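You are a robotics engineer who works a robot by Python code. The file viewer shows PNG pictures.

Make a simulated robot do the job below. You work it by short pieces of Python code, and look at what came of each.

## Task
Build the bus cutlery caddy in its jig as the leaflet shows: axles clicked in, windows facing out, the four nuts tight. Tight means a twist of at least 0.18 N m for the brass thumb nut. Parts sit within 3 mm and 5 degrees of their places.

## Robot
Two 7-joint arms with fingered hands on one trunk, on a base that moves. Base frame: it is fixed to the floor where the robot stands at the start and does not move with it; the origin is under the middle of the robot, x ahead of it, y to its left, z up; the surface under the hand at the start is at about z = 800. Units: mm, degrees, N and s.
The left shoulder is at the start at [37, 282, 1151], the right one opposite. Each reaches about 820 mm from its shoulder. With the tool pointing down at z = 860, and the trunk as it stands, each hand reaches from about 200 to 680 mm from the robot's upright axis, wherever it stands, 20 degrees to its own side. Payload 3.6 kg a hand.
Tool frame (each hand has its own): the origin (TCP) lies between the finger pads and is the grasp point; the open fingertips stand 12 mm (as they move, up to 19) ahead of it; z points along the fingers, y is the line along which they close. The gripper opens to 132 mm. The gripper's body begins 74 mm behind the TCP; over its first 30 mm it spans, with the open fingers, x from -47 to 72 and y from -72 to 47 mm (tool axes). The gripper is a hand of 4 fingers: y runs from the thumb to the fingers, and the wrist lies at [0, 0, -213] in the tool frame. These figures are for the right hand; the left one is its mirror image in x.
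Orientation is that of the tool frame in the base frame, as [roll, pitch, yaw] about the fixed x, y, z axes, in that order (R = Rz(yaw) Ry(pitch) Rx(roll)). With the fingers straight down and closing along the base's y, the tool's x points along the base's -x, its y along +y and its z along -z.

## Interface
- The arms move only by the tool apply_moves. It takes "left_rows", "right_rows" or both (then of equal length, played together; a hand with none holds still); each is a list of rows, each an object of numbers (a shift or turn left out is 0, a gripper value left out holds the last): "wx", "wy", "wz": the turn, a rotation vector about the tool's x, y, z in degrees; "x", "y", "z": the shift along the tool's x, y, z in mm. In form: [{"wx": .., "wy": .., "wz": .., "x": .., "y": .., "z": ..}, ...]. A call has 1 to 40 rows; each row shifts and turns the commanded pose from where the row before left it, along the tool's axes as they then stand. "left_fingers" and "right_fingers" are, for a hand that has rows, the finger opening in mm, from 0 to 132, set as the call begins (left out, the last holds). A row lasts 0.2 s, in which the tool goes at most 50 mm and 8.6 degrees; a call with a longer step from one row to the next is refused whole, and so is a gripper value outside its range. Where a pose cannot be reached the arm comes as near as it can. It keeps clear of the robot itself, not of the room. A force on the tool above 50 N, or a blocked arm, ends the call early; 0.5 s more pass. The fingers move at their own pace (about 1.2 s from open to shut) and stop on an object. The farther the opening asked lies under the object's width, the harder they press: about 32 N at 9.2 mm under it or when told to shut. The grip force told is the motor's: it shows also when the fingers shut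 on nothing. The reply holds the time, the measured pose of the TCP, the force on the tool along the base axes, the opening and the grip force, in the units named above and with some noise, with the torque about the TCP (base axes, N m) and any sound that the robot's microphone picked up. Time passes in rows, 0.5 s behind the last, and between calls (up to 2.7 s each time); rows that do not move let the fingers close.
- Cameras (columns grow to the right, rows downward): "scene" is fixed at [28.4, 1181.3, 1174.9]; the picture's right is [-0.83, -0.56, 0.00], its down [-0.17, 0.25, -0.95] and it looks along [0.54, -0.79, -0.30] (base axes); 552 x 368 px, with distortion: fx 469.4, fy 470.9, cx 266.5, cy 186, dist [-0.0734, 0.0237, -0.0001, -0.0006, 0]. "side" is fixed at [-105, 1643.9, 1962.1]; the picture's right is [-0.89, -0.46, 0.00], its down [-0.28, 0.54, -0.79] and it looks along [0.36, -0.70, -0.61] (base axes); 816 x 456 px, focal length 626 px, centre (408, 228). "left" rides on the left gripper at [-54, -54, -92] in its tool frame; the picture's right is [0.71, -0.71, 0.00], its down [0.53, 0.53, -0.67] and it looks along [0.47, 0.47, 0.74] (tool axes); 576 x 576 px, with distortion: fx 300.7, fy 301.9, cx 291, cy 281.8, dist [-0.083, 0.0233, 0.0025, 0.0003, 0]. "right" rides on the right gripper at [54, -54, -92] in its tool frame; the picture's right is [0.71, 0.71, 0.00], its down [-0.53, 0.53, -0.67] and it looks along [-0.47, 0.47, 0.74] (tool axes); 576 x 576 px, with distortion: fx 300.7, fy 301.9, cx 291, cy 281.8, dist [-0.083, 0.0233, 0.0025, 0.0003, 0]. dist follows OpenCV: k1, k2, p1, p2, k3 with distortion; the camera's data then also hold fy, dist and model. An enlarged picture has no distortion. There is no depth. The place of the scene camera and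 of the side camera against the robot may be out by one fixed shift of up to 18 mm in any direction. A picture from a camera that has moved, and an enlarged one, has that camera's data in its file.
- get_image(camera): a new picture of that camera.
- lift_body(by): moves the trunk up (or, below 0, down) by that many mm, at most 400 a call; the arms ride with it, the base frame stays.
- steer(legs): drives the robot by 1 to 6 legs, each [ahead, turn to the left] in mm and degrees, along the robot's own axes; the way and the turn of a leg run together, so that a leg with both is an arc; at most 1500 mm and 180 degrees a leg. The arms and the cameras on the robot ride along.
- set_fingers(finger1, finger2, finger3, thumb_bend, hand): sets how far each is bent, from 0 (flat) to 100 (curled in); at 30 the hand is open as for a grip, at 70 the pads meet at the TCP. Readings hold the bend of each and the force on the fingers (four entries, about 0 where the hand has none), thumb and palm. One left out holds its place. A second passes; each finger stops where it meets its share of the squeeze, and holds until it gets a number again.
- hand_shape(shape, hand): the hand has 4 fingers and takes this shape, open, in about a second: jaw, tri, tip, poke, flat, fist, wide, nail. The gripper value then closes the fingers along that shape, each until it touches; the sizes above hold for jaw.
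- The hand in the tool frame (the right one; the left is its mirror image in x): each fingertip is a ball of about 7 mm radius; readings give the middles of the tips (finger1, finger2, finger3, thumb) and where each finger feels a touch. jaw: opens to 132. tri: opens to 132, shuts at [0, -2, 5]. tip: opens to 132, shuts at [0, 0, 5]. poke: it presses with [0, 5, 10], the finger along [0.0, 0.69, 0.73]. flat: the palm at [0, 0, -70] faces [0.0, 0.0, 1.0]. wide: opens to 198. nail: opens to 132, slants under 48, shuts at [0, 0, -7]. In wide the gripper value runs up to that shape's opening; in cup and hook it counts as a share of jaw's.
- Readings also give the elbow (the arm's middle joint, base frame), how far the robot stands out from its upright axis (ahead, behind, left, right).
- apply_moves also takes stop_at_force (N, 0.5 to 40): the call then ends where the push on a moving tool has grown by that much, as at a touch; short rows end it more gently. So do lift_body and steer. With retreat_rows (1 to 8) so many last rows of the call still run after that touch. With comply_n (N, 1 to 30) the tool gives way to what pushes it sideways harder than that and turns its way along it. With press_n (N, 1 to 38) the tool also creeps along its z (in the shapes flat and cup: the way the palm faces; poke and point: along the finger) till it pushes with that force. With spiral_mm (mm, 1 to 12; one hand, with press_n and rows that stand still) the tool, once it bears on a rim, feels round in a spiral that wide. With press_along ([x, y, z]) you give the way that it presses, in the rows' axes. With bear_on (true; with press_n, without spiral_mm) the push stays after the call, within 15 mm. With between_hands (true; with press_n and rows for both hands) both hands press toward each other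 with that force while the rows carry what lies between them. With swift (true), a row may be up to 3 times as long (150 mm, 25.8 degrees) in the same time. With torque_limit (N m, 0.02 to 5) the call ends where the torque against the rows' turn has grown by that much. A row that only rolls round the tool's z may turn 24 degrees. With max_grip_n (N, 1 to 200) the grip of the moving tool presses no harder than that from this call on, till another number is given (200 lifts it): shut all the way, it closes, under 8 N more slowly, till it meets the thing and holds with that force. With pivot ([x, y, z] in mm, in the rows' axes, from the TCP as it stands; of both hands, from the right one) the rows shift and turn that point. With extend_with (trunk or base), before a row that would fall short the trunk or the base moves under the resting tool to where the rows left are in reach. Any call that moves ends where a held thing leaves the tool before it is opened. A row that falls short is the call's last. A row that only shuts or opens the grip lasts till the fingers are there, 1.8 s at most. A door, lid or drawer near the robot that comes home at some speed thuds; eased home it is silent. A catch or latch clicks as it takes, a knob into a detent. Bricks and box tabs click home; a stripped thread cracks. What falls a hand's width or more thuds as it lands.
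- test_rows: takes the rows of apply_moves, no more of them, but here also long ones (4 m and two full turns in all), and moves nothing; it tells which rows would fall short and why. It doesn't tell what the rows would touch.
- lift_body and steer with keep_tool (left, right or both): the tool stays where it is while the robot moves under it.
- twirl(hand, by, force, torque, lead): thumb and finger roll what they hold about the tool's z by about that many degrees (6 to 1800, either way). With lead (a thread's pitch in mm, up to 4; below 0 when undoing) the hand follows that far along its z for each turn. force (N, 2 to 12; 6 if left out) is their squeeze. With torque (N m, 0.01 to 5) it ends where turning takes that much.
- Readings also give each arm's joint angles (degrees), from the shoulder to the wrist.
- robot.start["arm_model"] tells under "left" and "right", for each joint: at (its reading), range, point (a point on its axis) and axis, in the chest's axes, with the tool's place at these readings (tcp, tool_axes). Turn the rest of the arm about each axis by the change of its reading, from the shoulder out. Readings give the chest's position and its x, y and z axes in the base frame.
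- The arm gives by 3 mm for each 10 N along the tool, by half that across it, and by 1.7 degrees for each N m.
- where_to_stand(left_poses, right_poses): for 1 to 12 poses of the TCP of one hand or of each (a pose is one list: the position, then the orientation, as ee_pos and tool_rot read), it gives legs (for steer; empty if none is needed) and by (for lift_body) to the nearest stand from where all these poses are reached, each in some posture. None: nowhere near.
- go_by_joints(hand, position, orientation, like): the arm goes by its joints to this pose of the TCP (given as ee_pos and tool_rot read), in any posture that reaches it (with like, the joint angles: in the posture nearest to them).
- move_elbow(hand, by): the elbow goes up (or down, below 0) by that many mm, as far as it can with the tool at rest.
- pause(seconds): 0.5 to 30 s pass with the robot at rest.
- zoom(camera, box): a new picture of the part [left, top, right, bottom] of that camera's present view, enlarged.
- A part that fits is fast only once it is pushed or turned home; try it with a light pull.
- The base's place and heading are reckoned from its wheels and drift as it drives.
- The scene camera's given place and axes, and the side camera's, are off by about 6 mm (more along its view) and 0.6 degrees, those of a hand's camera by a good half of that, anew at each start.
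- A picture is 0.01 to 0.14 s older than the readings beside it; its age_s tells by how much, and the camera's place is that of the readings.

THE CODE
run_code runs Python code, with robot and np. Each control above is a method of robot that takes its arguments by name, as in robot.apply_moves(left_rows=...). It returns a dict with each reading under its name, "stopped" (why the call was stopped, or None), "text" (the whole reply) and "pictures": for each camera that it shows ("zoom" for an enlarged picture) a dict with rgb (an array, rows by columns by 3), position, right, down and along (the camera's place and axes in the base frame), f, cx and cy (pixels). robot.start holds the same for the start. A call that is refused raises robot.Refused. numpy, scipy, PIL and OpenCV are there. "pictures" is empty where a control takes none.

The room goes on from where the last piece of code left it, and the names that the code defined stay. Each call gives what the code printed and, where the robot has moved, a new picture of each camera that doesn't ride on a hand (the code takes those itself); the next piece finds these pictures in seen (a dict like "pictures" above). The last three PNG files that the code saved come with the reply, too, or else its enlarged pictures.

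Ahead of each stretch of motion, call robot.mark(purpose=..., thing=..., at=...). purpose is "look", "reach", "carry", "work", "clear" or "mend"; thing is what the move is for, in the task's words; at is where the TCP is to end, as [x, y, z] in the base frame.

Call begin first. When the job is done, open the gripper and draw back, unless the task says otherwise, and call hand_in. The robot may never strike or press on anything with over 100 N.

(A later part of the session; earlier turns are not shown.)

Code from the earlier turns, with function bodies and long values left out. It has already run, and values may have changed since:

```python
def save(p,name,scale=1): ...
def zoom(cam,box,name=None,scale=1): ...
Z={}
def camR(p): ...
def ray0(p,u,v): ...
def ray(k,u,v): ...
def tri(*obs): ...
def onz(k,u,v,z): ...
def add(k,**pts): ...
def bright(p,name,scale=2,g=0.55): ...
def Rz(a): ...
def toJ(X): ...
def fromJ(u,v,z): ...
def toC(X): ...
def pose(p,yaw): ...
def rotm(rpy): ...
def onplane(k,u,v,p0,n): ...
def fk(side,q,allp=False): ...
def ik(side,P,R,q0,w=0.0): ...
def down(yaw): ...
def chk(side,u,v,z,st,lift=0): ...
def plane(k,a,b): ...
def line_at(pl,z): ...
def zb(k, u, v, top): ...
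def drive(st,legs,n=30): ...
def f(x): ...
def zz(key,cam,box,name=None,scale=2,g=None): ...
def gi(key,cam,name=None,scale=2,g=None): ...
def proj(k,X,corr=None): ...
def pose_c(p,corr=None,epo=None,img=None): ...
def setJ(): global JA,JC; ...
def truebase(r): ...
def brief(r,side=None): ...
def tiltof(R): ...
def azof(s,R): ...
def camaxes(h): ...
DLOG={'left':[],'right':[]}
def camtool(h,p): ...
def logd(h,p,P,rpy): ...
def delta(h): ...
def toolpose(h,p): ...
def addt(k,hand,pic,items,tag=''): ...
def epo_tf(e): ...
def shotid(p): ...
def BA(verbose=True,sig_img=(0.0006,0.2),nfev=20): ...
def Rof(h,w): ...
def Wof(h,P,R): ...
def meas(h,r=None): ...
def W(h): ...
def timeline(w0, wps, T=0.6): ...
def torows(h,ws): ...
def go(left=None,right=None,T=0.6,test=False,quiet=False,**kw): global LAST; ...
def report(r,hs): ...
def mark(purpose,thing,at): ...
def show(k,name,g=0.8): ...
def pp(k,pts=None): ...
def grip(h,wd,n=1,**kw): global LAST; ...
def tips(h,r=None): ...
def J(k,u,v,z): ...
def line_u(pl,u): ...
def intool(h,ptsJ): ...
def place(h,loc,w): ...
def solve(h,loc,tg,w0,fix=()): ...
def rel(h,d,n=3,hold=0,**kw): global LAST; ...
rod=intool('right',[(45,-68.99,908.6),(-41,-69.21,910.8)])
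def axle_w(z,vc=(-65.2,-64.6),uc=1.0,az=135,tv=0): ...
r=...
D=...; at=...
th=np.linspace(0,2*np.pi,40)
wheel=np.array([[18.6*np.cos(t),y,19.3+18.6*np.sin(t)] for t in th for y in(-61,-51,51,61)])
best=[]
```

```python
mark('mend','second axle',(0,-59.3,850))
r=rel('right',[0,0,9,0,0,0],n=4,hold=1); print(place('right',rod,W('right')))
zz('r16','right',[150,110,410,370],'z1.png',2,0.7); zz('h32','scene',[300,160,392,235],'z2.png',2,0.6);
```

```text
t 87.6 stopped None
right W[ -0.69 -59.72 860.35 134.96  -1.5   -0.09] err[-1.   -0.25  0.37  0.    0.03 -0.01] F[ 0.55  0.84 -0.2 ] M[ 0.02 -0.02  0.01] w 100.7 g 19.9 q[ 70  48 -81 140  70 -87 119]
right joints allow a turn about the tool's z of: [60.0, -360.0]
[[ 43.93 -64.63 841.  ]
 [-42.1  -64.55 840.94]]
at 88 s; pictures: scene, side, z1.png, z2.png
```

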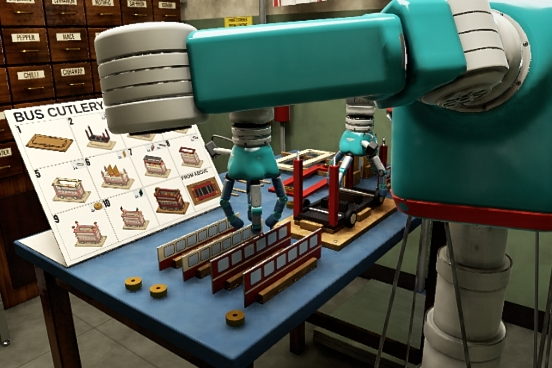

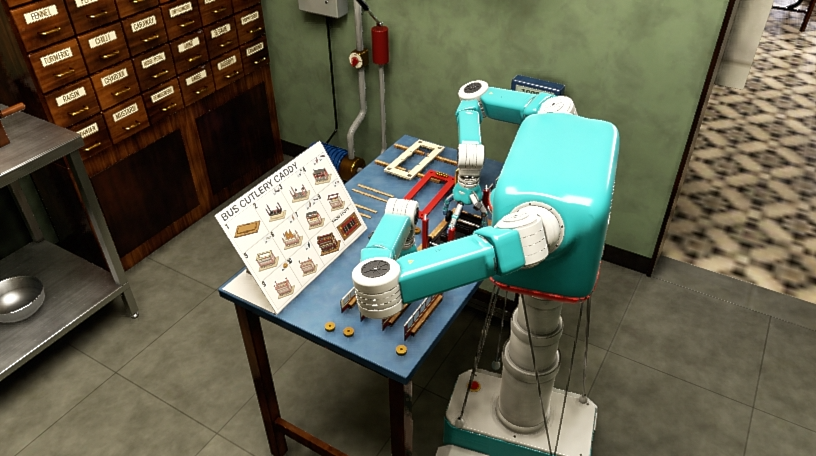

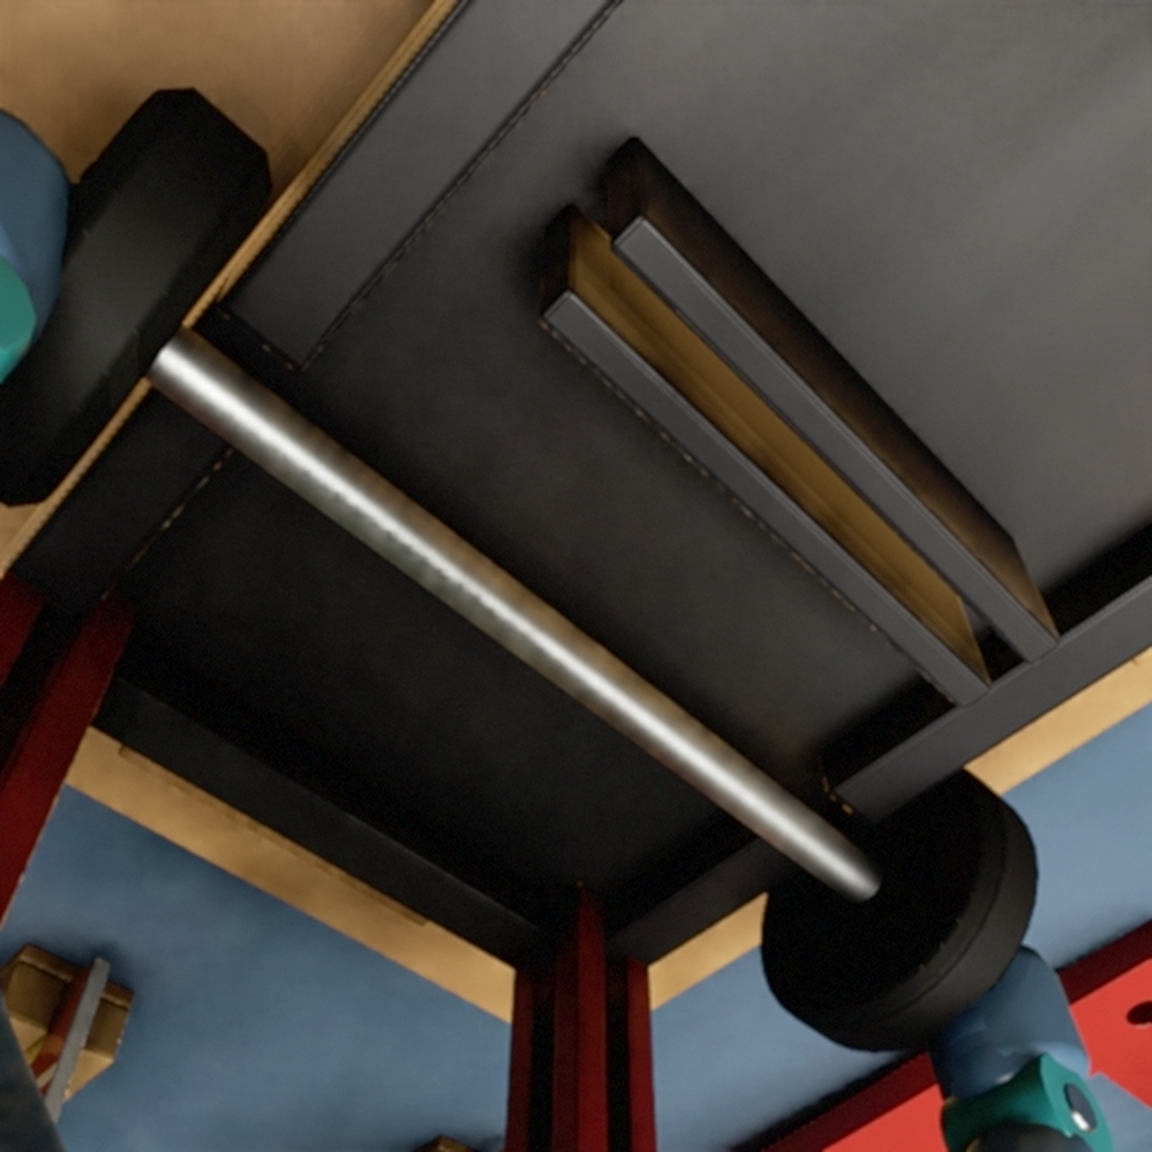

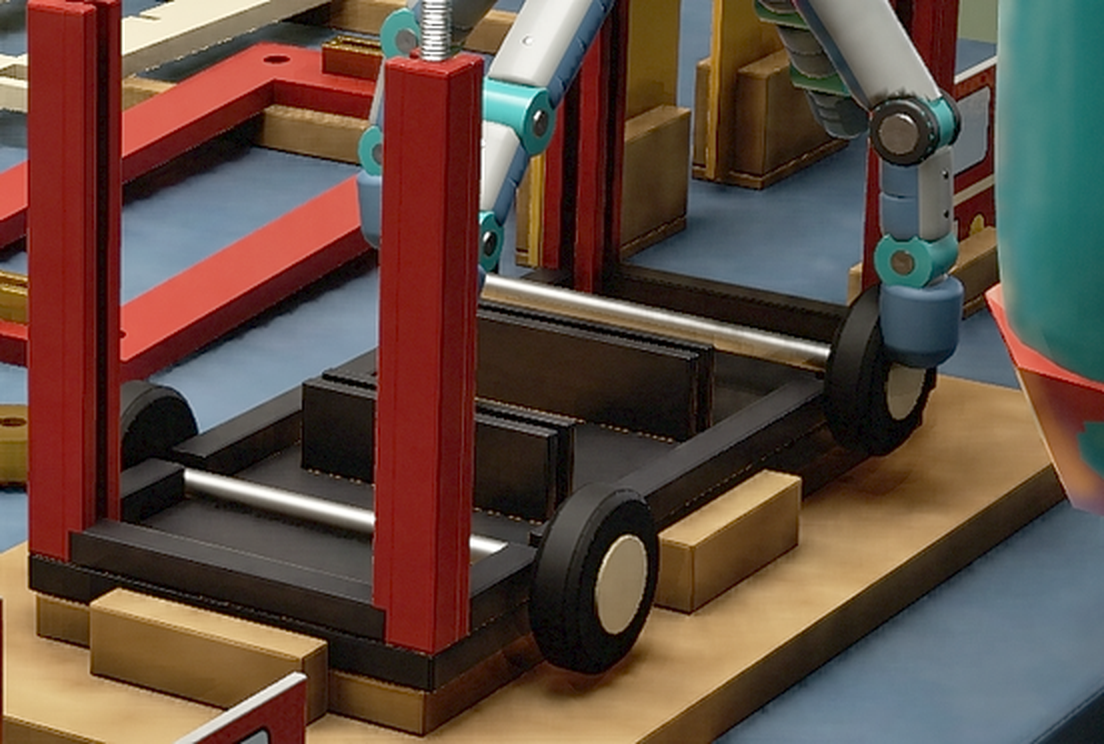

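```python
for k,ps in(('r11',[(537,322),(631,222),(1054,635),(299,376),(833,790)]),('r16',[(541,316),(639,215),(1059,640),(300,368),(832,790)]),('r12',[(547,358),(648,252),(1080,682)]),('r13',[(546,359),(647,253),(1080,682)]),('r14',[(548,369),(650,263),(1084,700)]),('r15',[(536,381),(642,274),(1087,712)])):
    print(k,[J(k,*p,846.7 if i<3 else 835.1)[:2] for i,p in enumerate(ps)],Wof('right',*toolpose('right',Z[k])),Z[k]['age_s'])
for h in DLOG: print(h,np.array(DLOG[h]).mean(0)*[1,1,1,57,57,57],np.array(DLOG[h]).std(0)*[1,1,1,57,57,57],len(DLOG[h]))
print((np.array(DLOG['right'])[-12:,:3]).round(1).tolist())
```

```text
r11 [array([-28.74, -36.48]), array([-28.72, -25.32]), array([ 30.51, -25.07]), array([-38.53, -59.88]), array([ 40.58, -60.23])] [ -0.81 -58.83 860.29 134.2   -1.37  -0.31] 0.03
r16 [array([-29.01, -37.15]), array([-28.97, -25.79]), array([ 31.14, -25.6 ]), array([-38.72, -60.63]), array([ 40.84, -60.85])] [ -0.69 -59.72 860.35 134.96  -1.5   -0.09] 0.041
r12 [array([-28.02, -38.06]), array([-28.15, -26.52]), array([ 32.74, -26.22])] [ -1.01 -60.25 854.86 134.97  -1.36  -1.44] 0.035
r13 [array([-28.58, -37.35]), array([-28.74, -25.89]), array([ 31.71, -25.56])] [ -1.32 -59.68 854.21 134.97  -1.61  -0.89] 0.028
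r14 [array([-27.84, -36.82]), array([-28.01, -25.28]), array([ 33.25, -25.65])] [ -1.03 -58.93 853.54 134.85  -1.45  -0.16] 0.03
r15 [array([-27.68, -36.88]), array([-27.7 , -25.44]), array([ 32.25, -25.28])] [  0.41 -59.07 849.42 134.96  -1.33  -0.26] 0.034
left [ 0.13  0.9  -1.03 -0.12  0.13  0.04] [1.01 0.72 0.83 0.08 0.07 0.08] 9
right [-0.67  0.42 -0.14 -0.08 -0.08  0.02] [0.9  0.85 0.84 0.08 0.06 0.07] 31
[[-0.2, -0.3, -1.2], [0.5, 1.7, -1.4], [-0.5, 2.0, -0.2], [-1.2, -0.8, 0.2], [0.4, 0.8, -0.4], [-0.1, 1.5, -1.0], [0.8, 0.0, 1.4], [0.3, 0.3, 0.5], [-0.4, -0.1, 0.1], [-0.0, -1.0, -0.9], [-0.7, 0.7, 0.6], [-1.0, 1.3, -0.4]]
at 88 s; pictures: none, as the robot has not moved
```

```python
mark('work','second axle',(0,-59.3,850))
for dz,n in((-8,4),(-2,2),(-2,2),(-5.5,4)):
    r=rel('right',[0,0,dz,0,0,0],n=n,hold=2)
tips('right')
zz('h33','scene',[300,160,392,235],'z2.png',2,0.6);
```

```text
t 88.9 stopped None
right W[ -0.36 -59.81 851.98 134.85  -1.52  -0.19] err[ 0.33 -0.09 -0.37 -0.11 -0.01 -0.1 ] F[0.87 0.46 0.3 ] M[ 0.04  0.03 -0.01] w 100.6 g 19.8 q[ 69  48 -82 139  68 -86 118]
right joints allow a turn about the tool's z of: [60.0, -350.0]
t 89.8 stopped None
right W[ -0.28 -59.6  851.29 134.81  -1.33  -0.08] err[ 0.07  0.21  1.31 -0.04  0.18  0.11] F[0.97 0.46 1.5 ] M[ 0.01  0.05 -0.04] w 100.6 g 19.7 q[ 69  48 -82 139  68 -86 118]
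right joints allow a turn about the tool's z of: [60.0, -350.0]
t 90.7 stopped None
right W[ -0.03 -61.12 851.28 134.95  -1.35  -0.07] err[ 0.26 -1.52  1.99  0.14 -0.02  0.  ] F[ 0.82 -0.25  6.8 ] M[ 0.04  0.14 -0.06] w 100.6 g 18.9 q[ 69  48 -82 139  68 -86 118]
right joints allow a turn about the tool's z of: [70.0, -350.0]
heard: snap
t 92.0 stopped None
right W[ -0.33 -59.62 849.71 134.76  -1.32  -0.27] err[-0.3   1.5   3.93 -0.19  0.03 -0.2 ] F[ 0.88 -1.25 17.5 ] M[-0.02  0.14 -0.03] w 100.6 g 18.5 q[ 69  48 -82 139  68 -86 118]
right joints allow a turn about the tool's z of: [70.0, -350.0]
tips [[95.1, 0.5, -9.3], [-0.2, 63.2, 6.1], [-97.6, 0.2, -11.1], [1.2, -63.8, 6.1]] forces [0.0, 19.2, 0.1, 0.0, 18.5, 0.0] bend [7.0, 36.0, 1.0, 36.0] {'right_touch': [None, [-0.3, 60.0, 6.0], None, [0.3, -60.6, 2.9]]}
at 92 s; pictures: scene, side, z2.png
```

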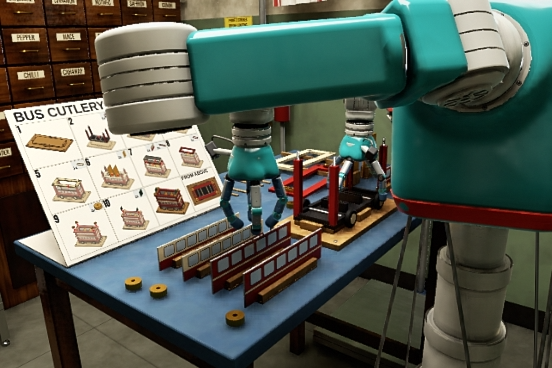

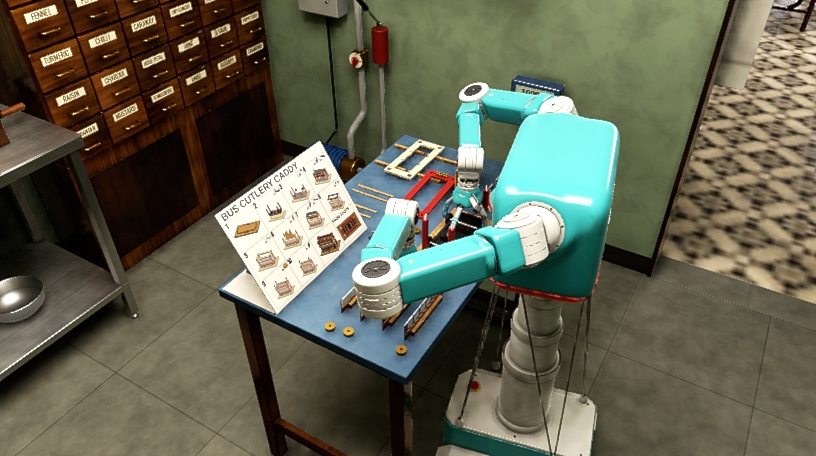

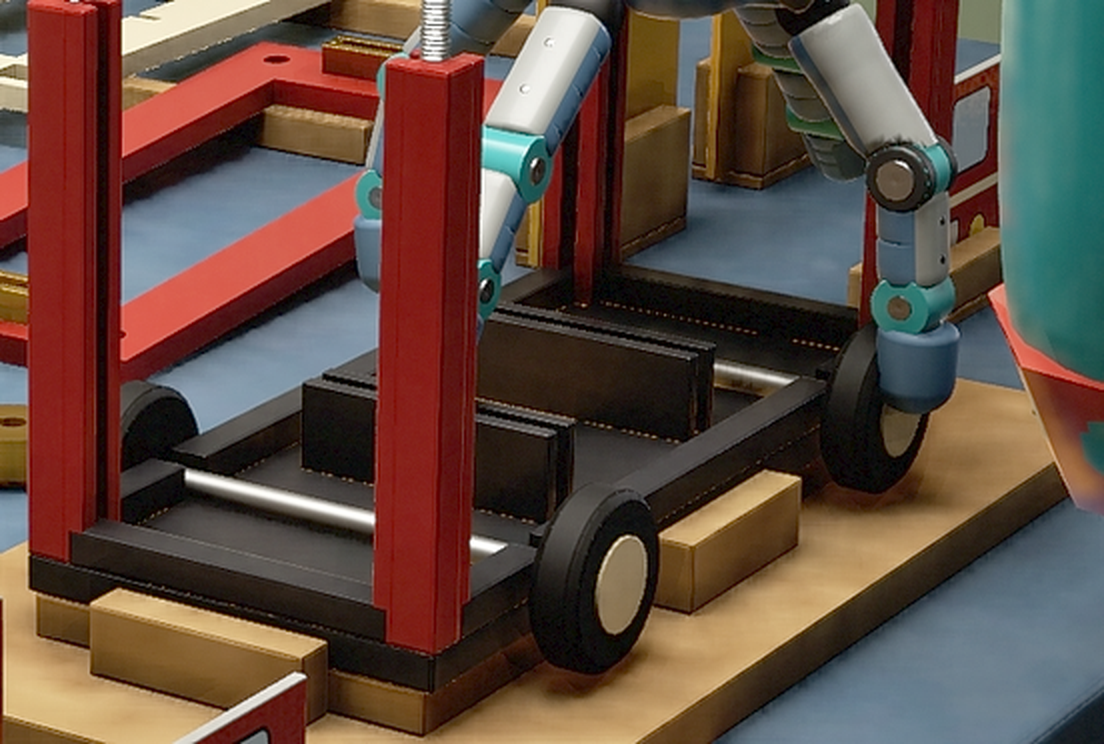

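```python
r=rel('right',[0,0,7.2,0,0,0],n=6,hold=2)
for i in range(4):
    if r['right_contact_force'][2]>-1.6 and 'pop' not in r['text']:
        r=rel('right',[0,0,float(np.clip((r['right_contact_force'][2]+2.0)/2.4,0.5,1.2)),0,0,0],n=2,hold=2)
zz('h34','scene',[300,160,392,235],'z2.png',2,0.6);
```

```text
t 93.7 stopped None
right W[ -0.3  -60.25 850.81 134.81  -1.35  -0.08] err[ 0.03 -0.63 -6.1   0.05 -0.04  0.19] F[0.15 0.71 2.6 ] M[ 0.    0.14 -0.02] w 100.6 g 19.6 q[ 69  48 -82 139  68 -86 118]
right joints allow a turn about the tool's z of: [60.0, -350.0]
heard: pop
at 94 s; pictures: scene, side, z2.png
```

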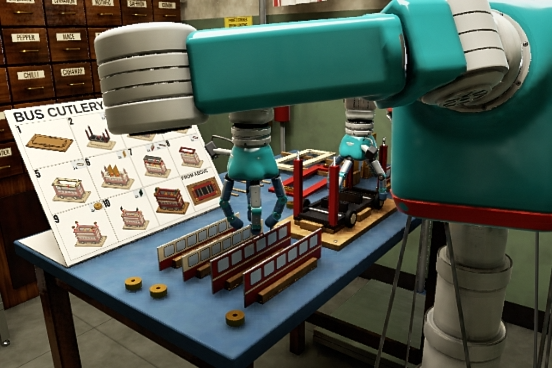

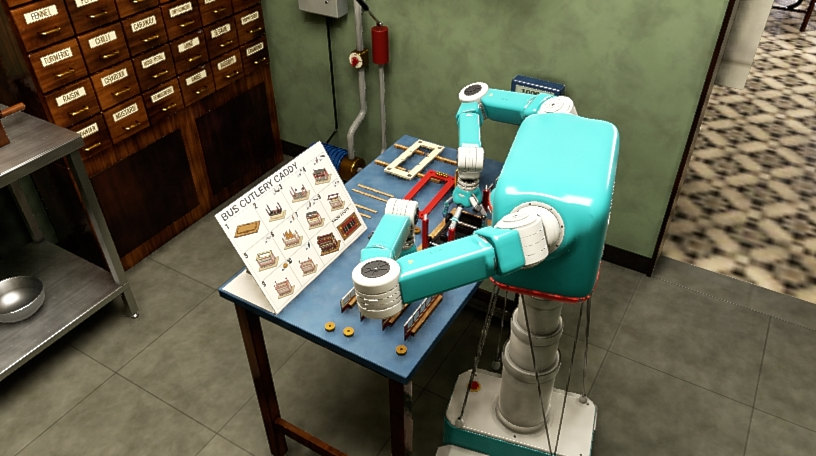

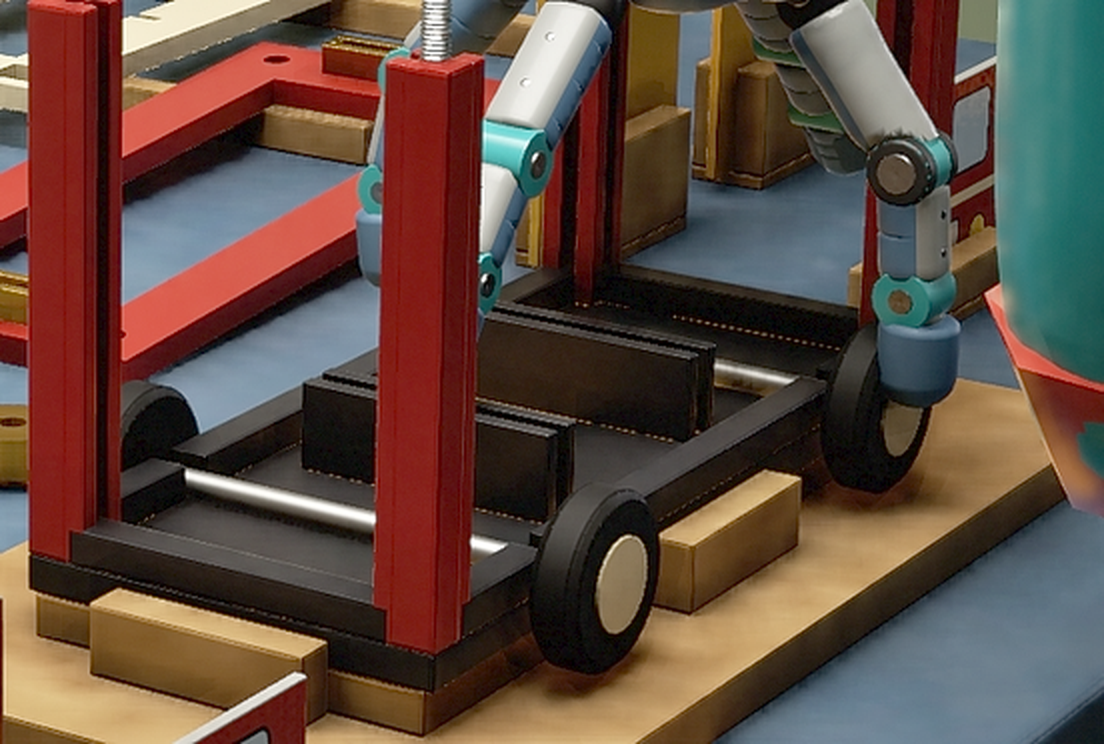

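```python
mark('mend','second axle',(0,-59.8,851))
r=rel('right',[0,0,9,0,0.45,0],n=4)
r=rel('right',[0,0,-10,0,0,0],n=6,hold=3)
```

```text
t 94.8 stopped None
right W[ -0.71 -60.46 858.72 134.89  -1.23  -0.04] err[-0.41 -0.21 -1.09  0.07 -0.32  0.04] F[-0.15  0.69 -0.1 ] M[ 0.02 -0.04 -0.05] w 100.6 g 19.9 q[ 70  48 -81 140  70 -87 118]
right joints allow a turn about the tool's z of: [60.0, -360.0]
t 96.6 stopped None
right W[  0.14 -58.72 849.53 134.93  -1.11  -0.15] err[ 0.84  1.74  0.81  0.04  0.11 -0.11] F[0.3  0.02 4.6 ] M[-0.02  0.1   0.04] w 100.6 g 19.5 q[ 69  47 -82 139  68 -86 118]
right joints allow a turn about the tool's z of: [70.0, -350.0]
heard: snap
at 97 s; pictures: scene, side
```

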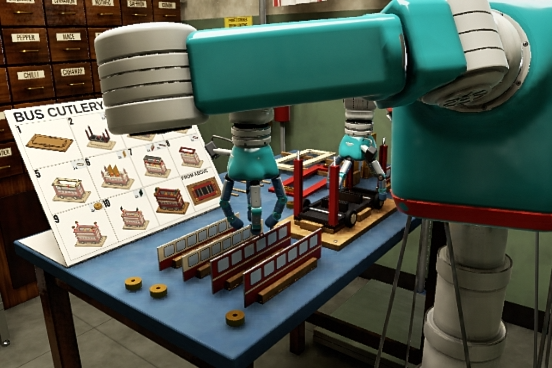

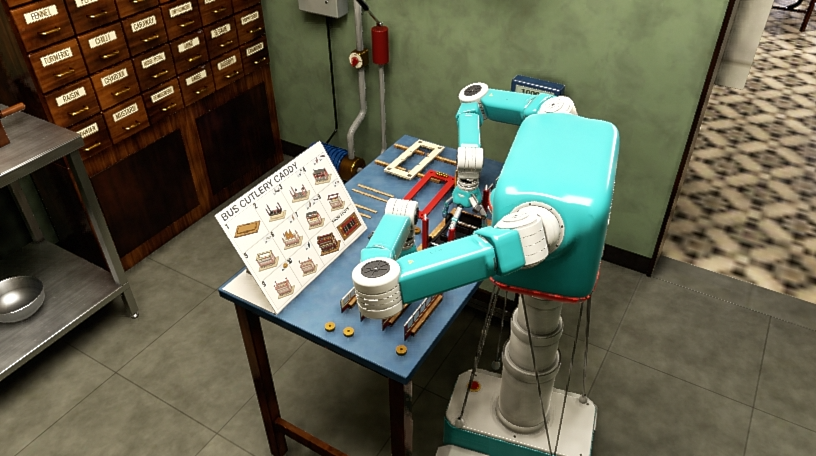

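```python
mark('work','second axle',(0,-59.8,851))
r=rel('right',[0,0,-0.6,0,0.35,0],n=2,hold=3)
```

```text
t 97.7 stopped None
right W[  0.11 -58.79 849.44 134.93  -1.04  -0.19] err[-0.03 -0.06  0.51  0.   -0.28 -0.04] F[0.25 0.72 4.3 ] M[0.01 0.04 0.02] w 100.6 g 19.9 q[ 69  48 -82 139  68 -86 118]
right joints allow a turn about the tool's z of: [70.0, -350.0]
at 98 s; pictures: scene, side
```

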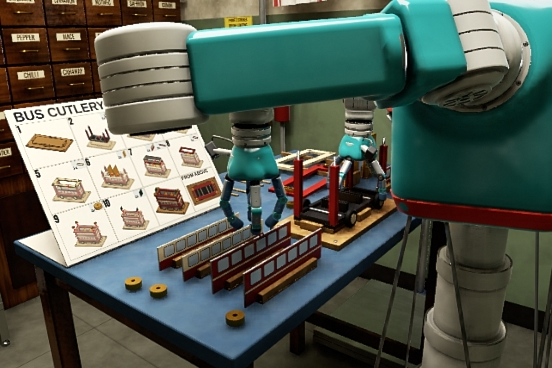

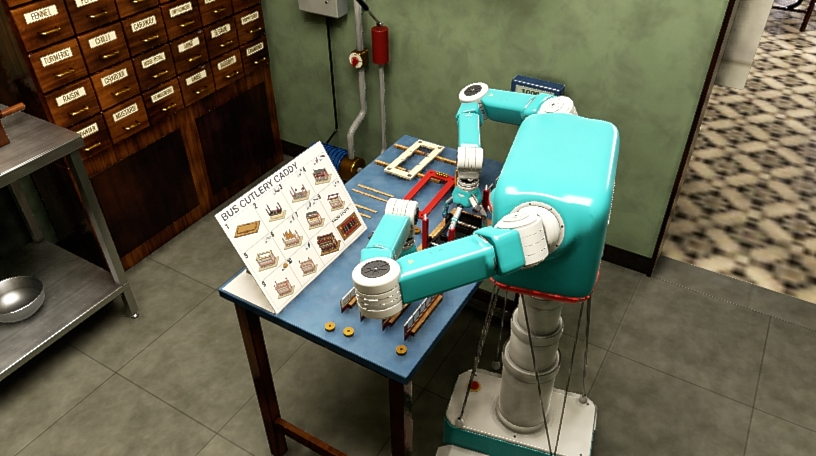

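```python
r=rel('right',[0,0,2.2,0,0.15,0],n=4,hold=3)
for i in range(2):
    if r['right_contact_force'][2]>-1.1 and 'pop' not in r['text']:
        r=rel('right',[0,0,float(np.clip((r['right_contact_force'][2]+1.5)/2.4,0.4,0.9)),0,0,0],n=2,hold=3)
zz('h35','scene',[300,160,392,235],'z2.png',2,0.6);
```

```text
t 99.2 stopped None
right W[ -0.17 -60.2  851.37 134.9   -0.85   0.06] err[-0.28 -1.41 -0.28 -0.03  0.04  0.24] F[-0.26  2.49  0.1 ] M[-0.03 -0.13 -0.02] w 100.6 g 19.6 q[ 69  47 -82 139  69 -86 118]
right joints allow a turn about the tool's z of: [70.0, -350.0]
t 100.3 stopped None
right W[ -0.15 -60.5  851.36 134.9   -0.85   0.06] err[ 0.02 -0.3  -0.68  0.01 -0.    0.01] F[-0.13  0.39 -1.1 ] M[ 0.03 -0.14  0.01] w 100.6 g 19.4 q[ 69  47 -82 139  69 -86 118]
right joints allow a turn about the tool's z of: [70.0, -350.0]
at 100 s; pictures: scene, side, z2.png
```

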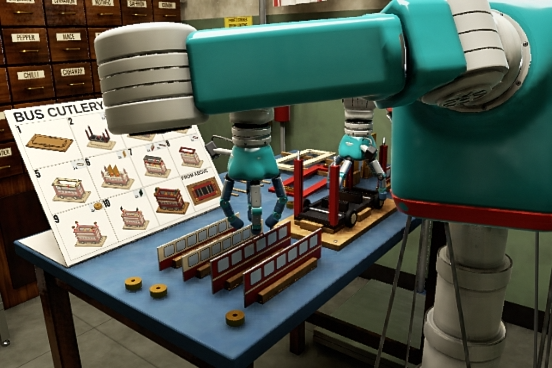

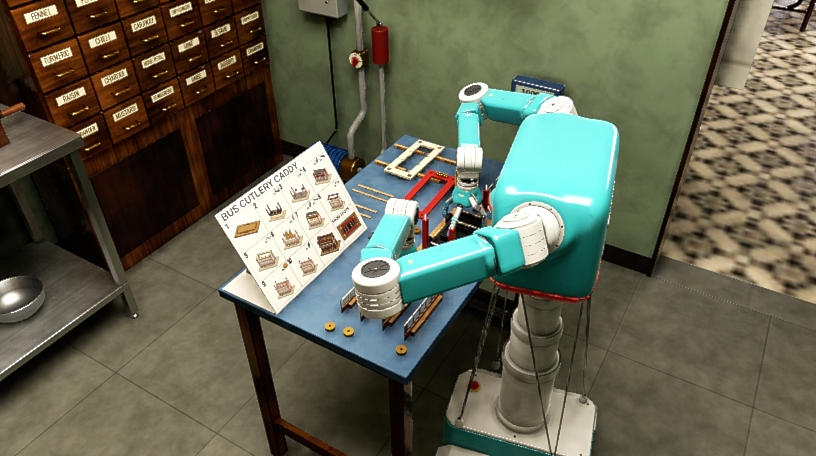

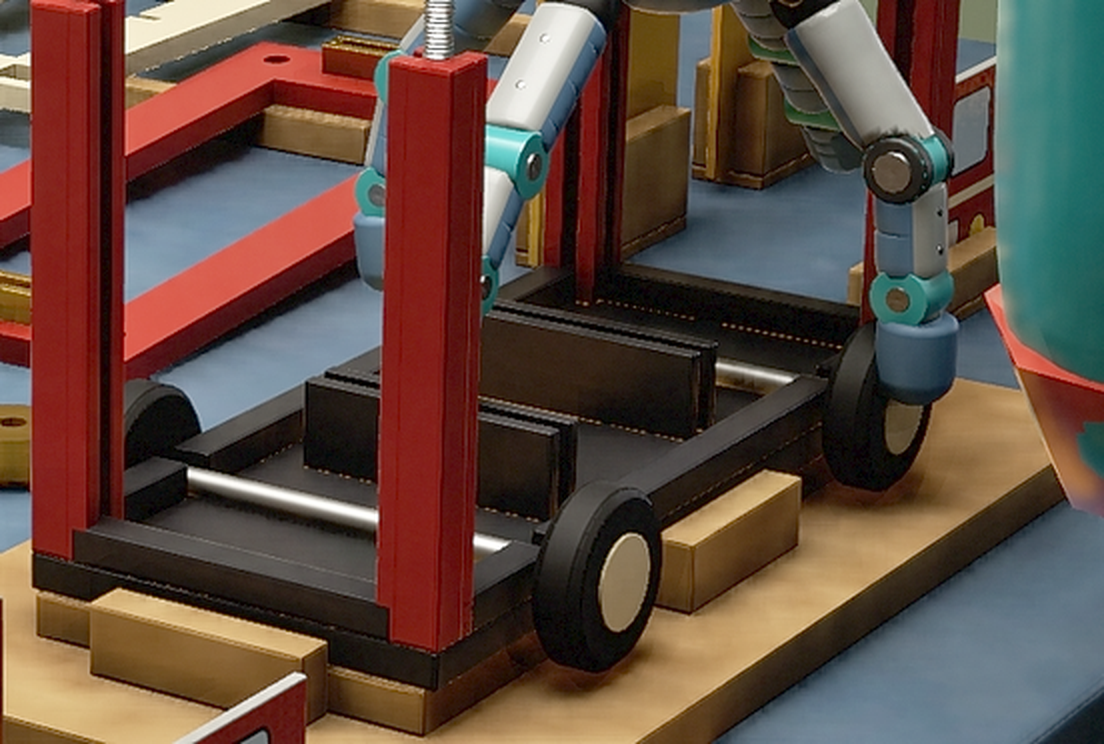

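```python
r=rel('right',[0,0,-0.8,0,-0.2,0],n=2)
mark('clear','second axle',(0,-55,1000))
r=robot.set_fingers(finger2=27,thumb_bend=27,hand='right'); LAST=r; report(r,['right']); tips('right')
mark('mend','first axle',(1,62,851))
wp=[((0,-58,900,135,0,0),110),((0,-50,1002,135),160),((1,56,1005,315),200),((1,61,900,315),140),((1,62,875,315),70)]
go(right=wp,test=True)
r=go(right=wp); tips('right')
zz('r17','right',[150,60,430,370],'z1.png',2,0.7); zz('h36','scene',[290,180,382,241],'z2.png',2,0.6);
```

```text
t 100.8 stopped None
right W[ -0.15 -60.5  851.34 134.9   -0.85   0.07] err[-0.01 -0.    0.79 -0.    0.2   0.01] F[ 0.99  1.67 -0.7 ] M[-0.01 -0.1   0.01] w 100.6 g 19.8 q[ 69  47 -82 139  69 -86 118]
right joints allow a turn about the tool's z of: [70.0, -350.0]
t 101.9 stopped None
right W[ -1.43 -61.04 849.9  134.83  -0.57   0.3 ] err[-1.28 -0.55 -0.66 -0.07  0.47  0.23] F[-0.07 -0.51 -0.9 ] M[ 0.03 -0.01  0.  ] w 109.3 g 0.1 q[ 69  48 -82 139  69 -86 118]
tips [[96.5, -0.3, -9.5], [-0.1, 74.6, 5.7], [-97.6, 0.2, -11.1], [0.4, -77.8, 2.7]] forces [0.0, 0.0, 0.1, 0.0, 0.1, 0.0] bend [6.0, 29.0, 1.0, 28.0] {}
37 rows
every row is in reach
right fingertips at the last pose, as now bent (base frame): [[453.0, 291.0, 884.0], [385.0, 391.0, 870.0], [465.0, 484.0, 886.0], [537.0, 382.0, 872.0]]
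t 109.6 stopped None
right W[  1.16  63.55 874.51 314.98  -0.11  -0.37] err[ 0.16  1.55 -0.49 -0.02 -0.11 -0.37] F[ 0.79  0.25 -1.2 ] M[-0.01  0.02  0.02] w 109.7 g 0.2 q[ 78  26 -78 120  77 -89 -60]
right joints allow a turn about the tool's z of: [240.0, -110.0]
tips [[97.4, -0.1, -10.9], [-0.4, 76.2, 3.7], [-97.6, 0.2, -11.1], [0.0, -76.3, 4.9]] forces [0.1, 0.0, 0.1, 0.0, 0.0, 0.1] bend [1.0, 27.0, 1.0, 30.0] {}
at 110 s; pictures: scene, side, z1.png, z2.png
```

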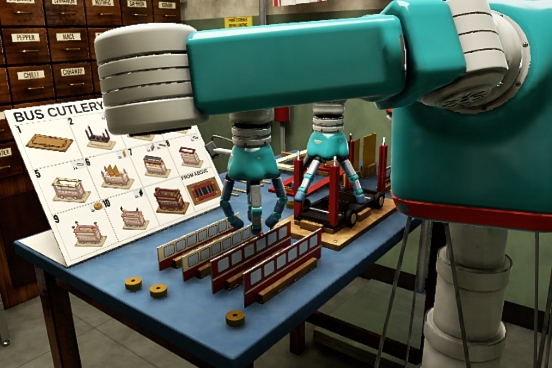

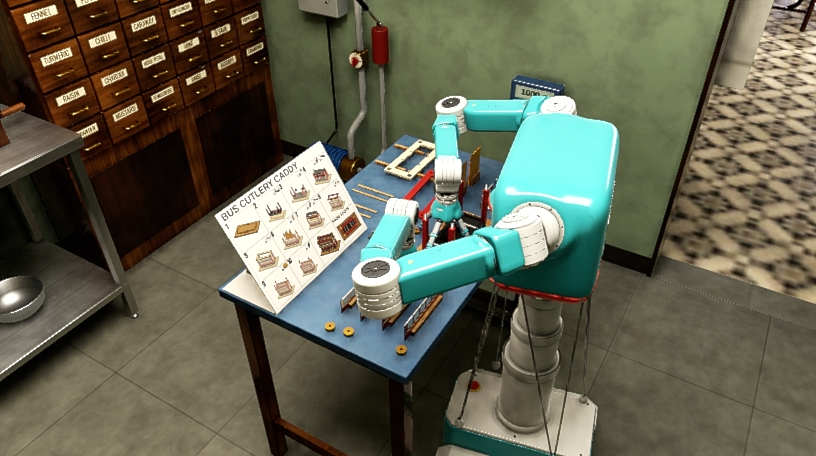

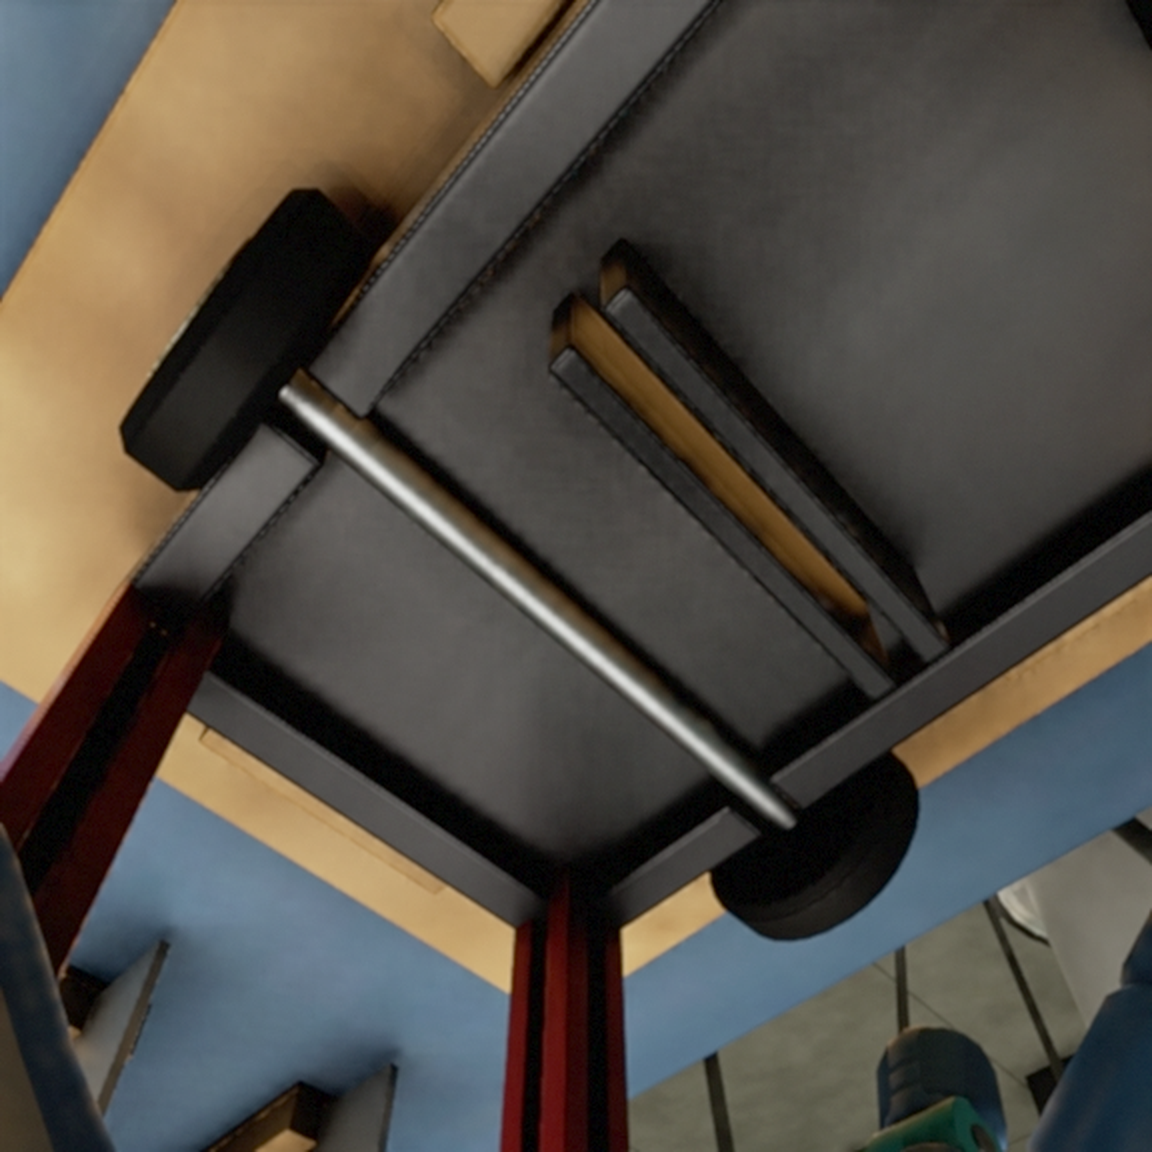

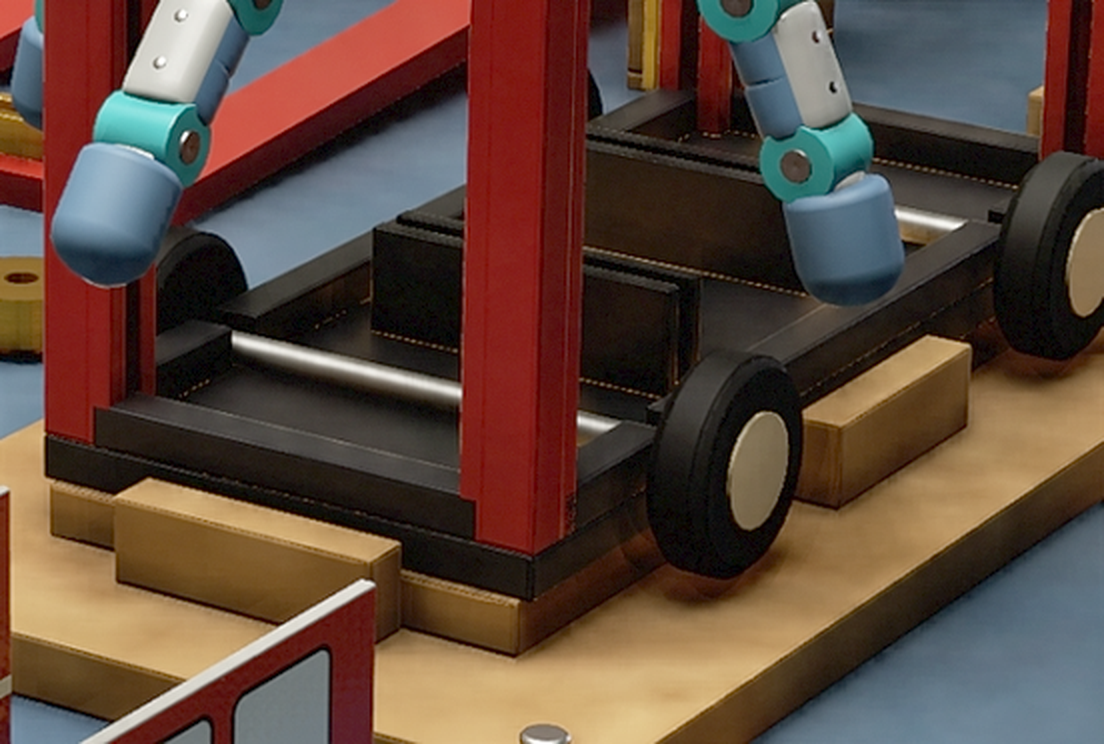

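```python
a=J('r17',293,385,831.4); b=J('r17',788,820,831.4); print(a,b,[J('r17',*p,835.1)[:2] for p in[(364,417),(320,464),(771,779),(727,809)]])
uc=b[0]+50.4; vc=(a[1]+b[1])/2; print(uc,vc)
w=W('right')
r=go(right=[((uc,vc,850.5,315,0,-0.5),35)],T=0.4)
if abs(r['right_contact_force'][2])<3 and max(r['right_finger forces'])<1:
    r=robot.set_fingers(finger2=38,thumb_bend=37,hand='right'); LAST=r; report(r,['right'])
tips('right')
zz('h37','scene',[290,180,382,241],'z2.png',2,0.6);
```

```text
[ 47.36  63.52 831.4 ] [-51.52  64.47 831.4 ] [array([39.3, 59. ]), array([39.64, 67.57]), array([-39.92,  59.45]), array([-39.82,  68.28])]
-1.124230449860086 63.99286188281343
t 111.1 stopped None
right W[ -0.44  63.55 850.34 314.97  -0.09  -0.36] err[ 0.68 -0.44 -0.16 -0.03 -0.09  0.14] F[-0.2  -0.01 -0.1 ] M[ 0.02  0.   -0.04] w 109.7 g 0.0 q[ 76  25 -80 118  74 -87 -60]
right joints allow a turn about the tool's z of: [240.0, -110.0]
t 112.4 stopped None
right W[ -0.43  63.47 850.38 314.96  -0.09  -0.37] err[ 0.7  -0.52 -0.12 -0.04 -0.09  0.13] F[ 0.8   0.05 -0.2 ] M[ 0.01  0.02 -0.04] w 102.3 g 6.4 q[ 76  25 -80 118  74 -87 -60]
heard: pop
tips [[97.4, -0.1, -10.9], [0.4, 66.6, 3.5], [-97.6, 0.2, -11.1], [-0.2, -62.7, 3.0]] forces [0.1, 6.2, 0.0, 0.0, 7.1, 0.0] bend [1.0, 34.0, 1.0, 37.0] {'right_touch': [None, [-0.2, 62.3, 5.0], None, [0.3, -58.3, 3.5]]}
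at 112 s; pictures: scene, side, z2.png
```

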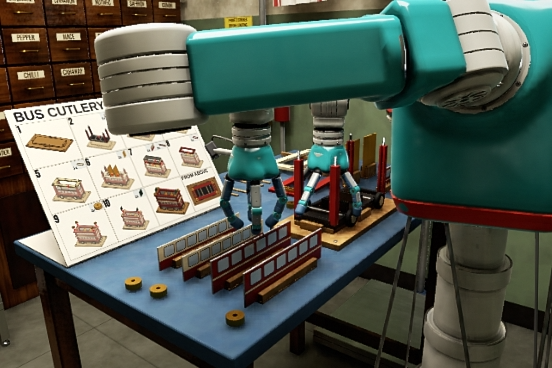

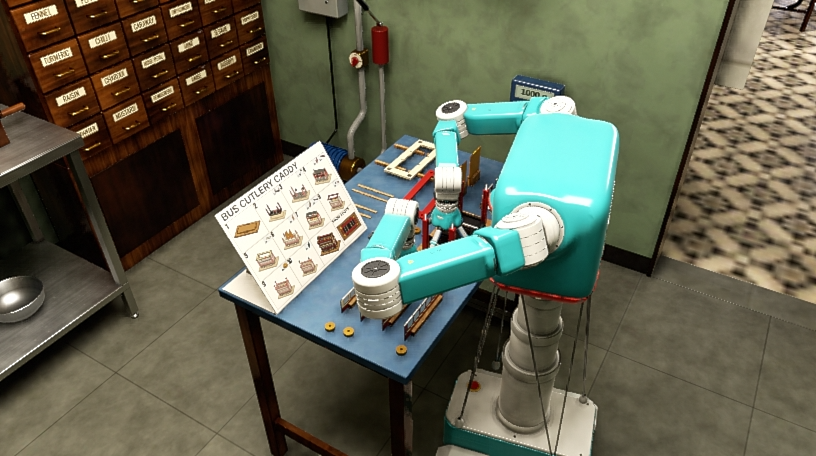

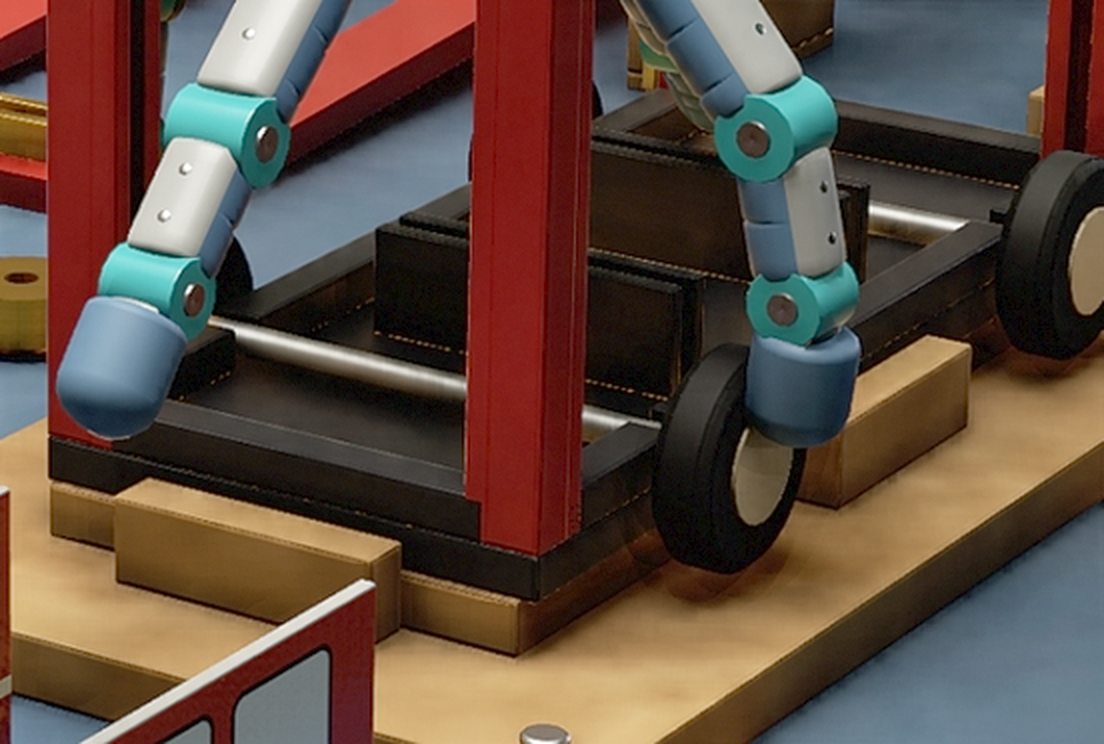

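```python
zz('r18','right',[150,110,410,370],'z1.png',2,0.7)
r=rel('right',[0.6,0,8,0,0,0],n=4)
r=rel('right',[0,0,-9.5,0,0,0],n=6,hold=3); tips('right')
zz('r19','right',[150,110,410,370],'z1.png',2,0.7); zz('h38','scene',[290,180,382,241],'z2.png',2,0.6);
```

```text
t 113.5 stopped None
right W[  0.63  64.08 858.39 315.06  -0.07  -0.47] err[ 0.46  0.6   0.01  0.09  0.01 -0.09] F[-0.04 -0.9  -0.8 ] M[ 0.02 -0.01 -0.03] w 103.0 g 7.4 q[ 76  26 -80 119  75 -88 -60]
right joints allow a turn about the tool's z of: [240.0, -110.0]
t 115.4 stopped None
right W[ -0.07  62.64 849.97 315.    -0.43  -0.29] err[-0.7  -1.43  1.08 -0.05 -0.35  0.18] F[ 1.03 -0.43  2.1 ] M[-0.   -0.1  -0.01] w 102.9 g 6.9 q[ 76  26 -81 119  73 -87 -60]
right joints allow a turn about the tool's z of: [240.0, -110.0]
tips [[97.4, -0.1, -10.9], [0.4, 66.6, 3.5], [-97.6, 0.2, -11.1], [-0.1, -63.9, 5.2]] forces [0.1, 7.1, 0.1, 0.0, 6.9, 0.0] bend [1.0, 34.0, 1.0, 35.0] {'right_touch': [None, [0.2, 61.6, 3.8], None, [0.3, -58.2, 4.0]]}
at 115 s; pictures: scene, side, z1.png, z2.png
```

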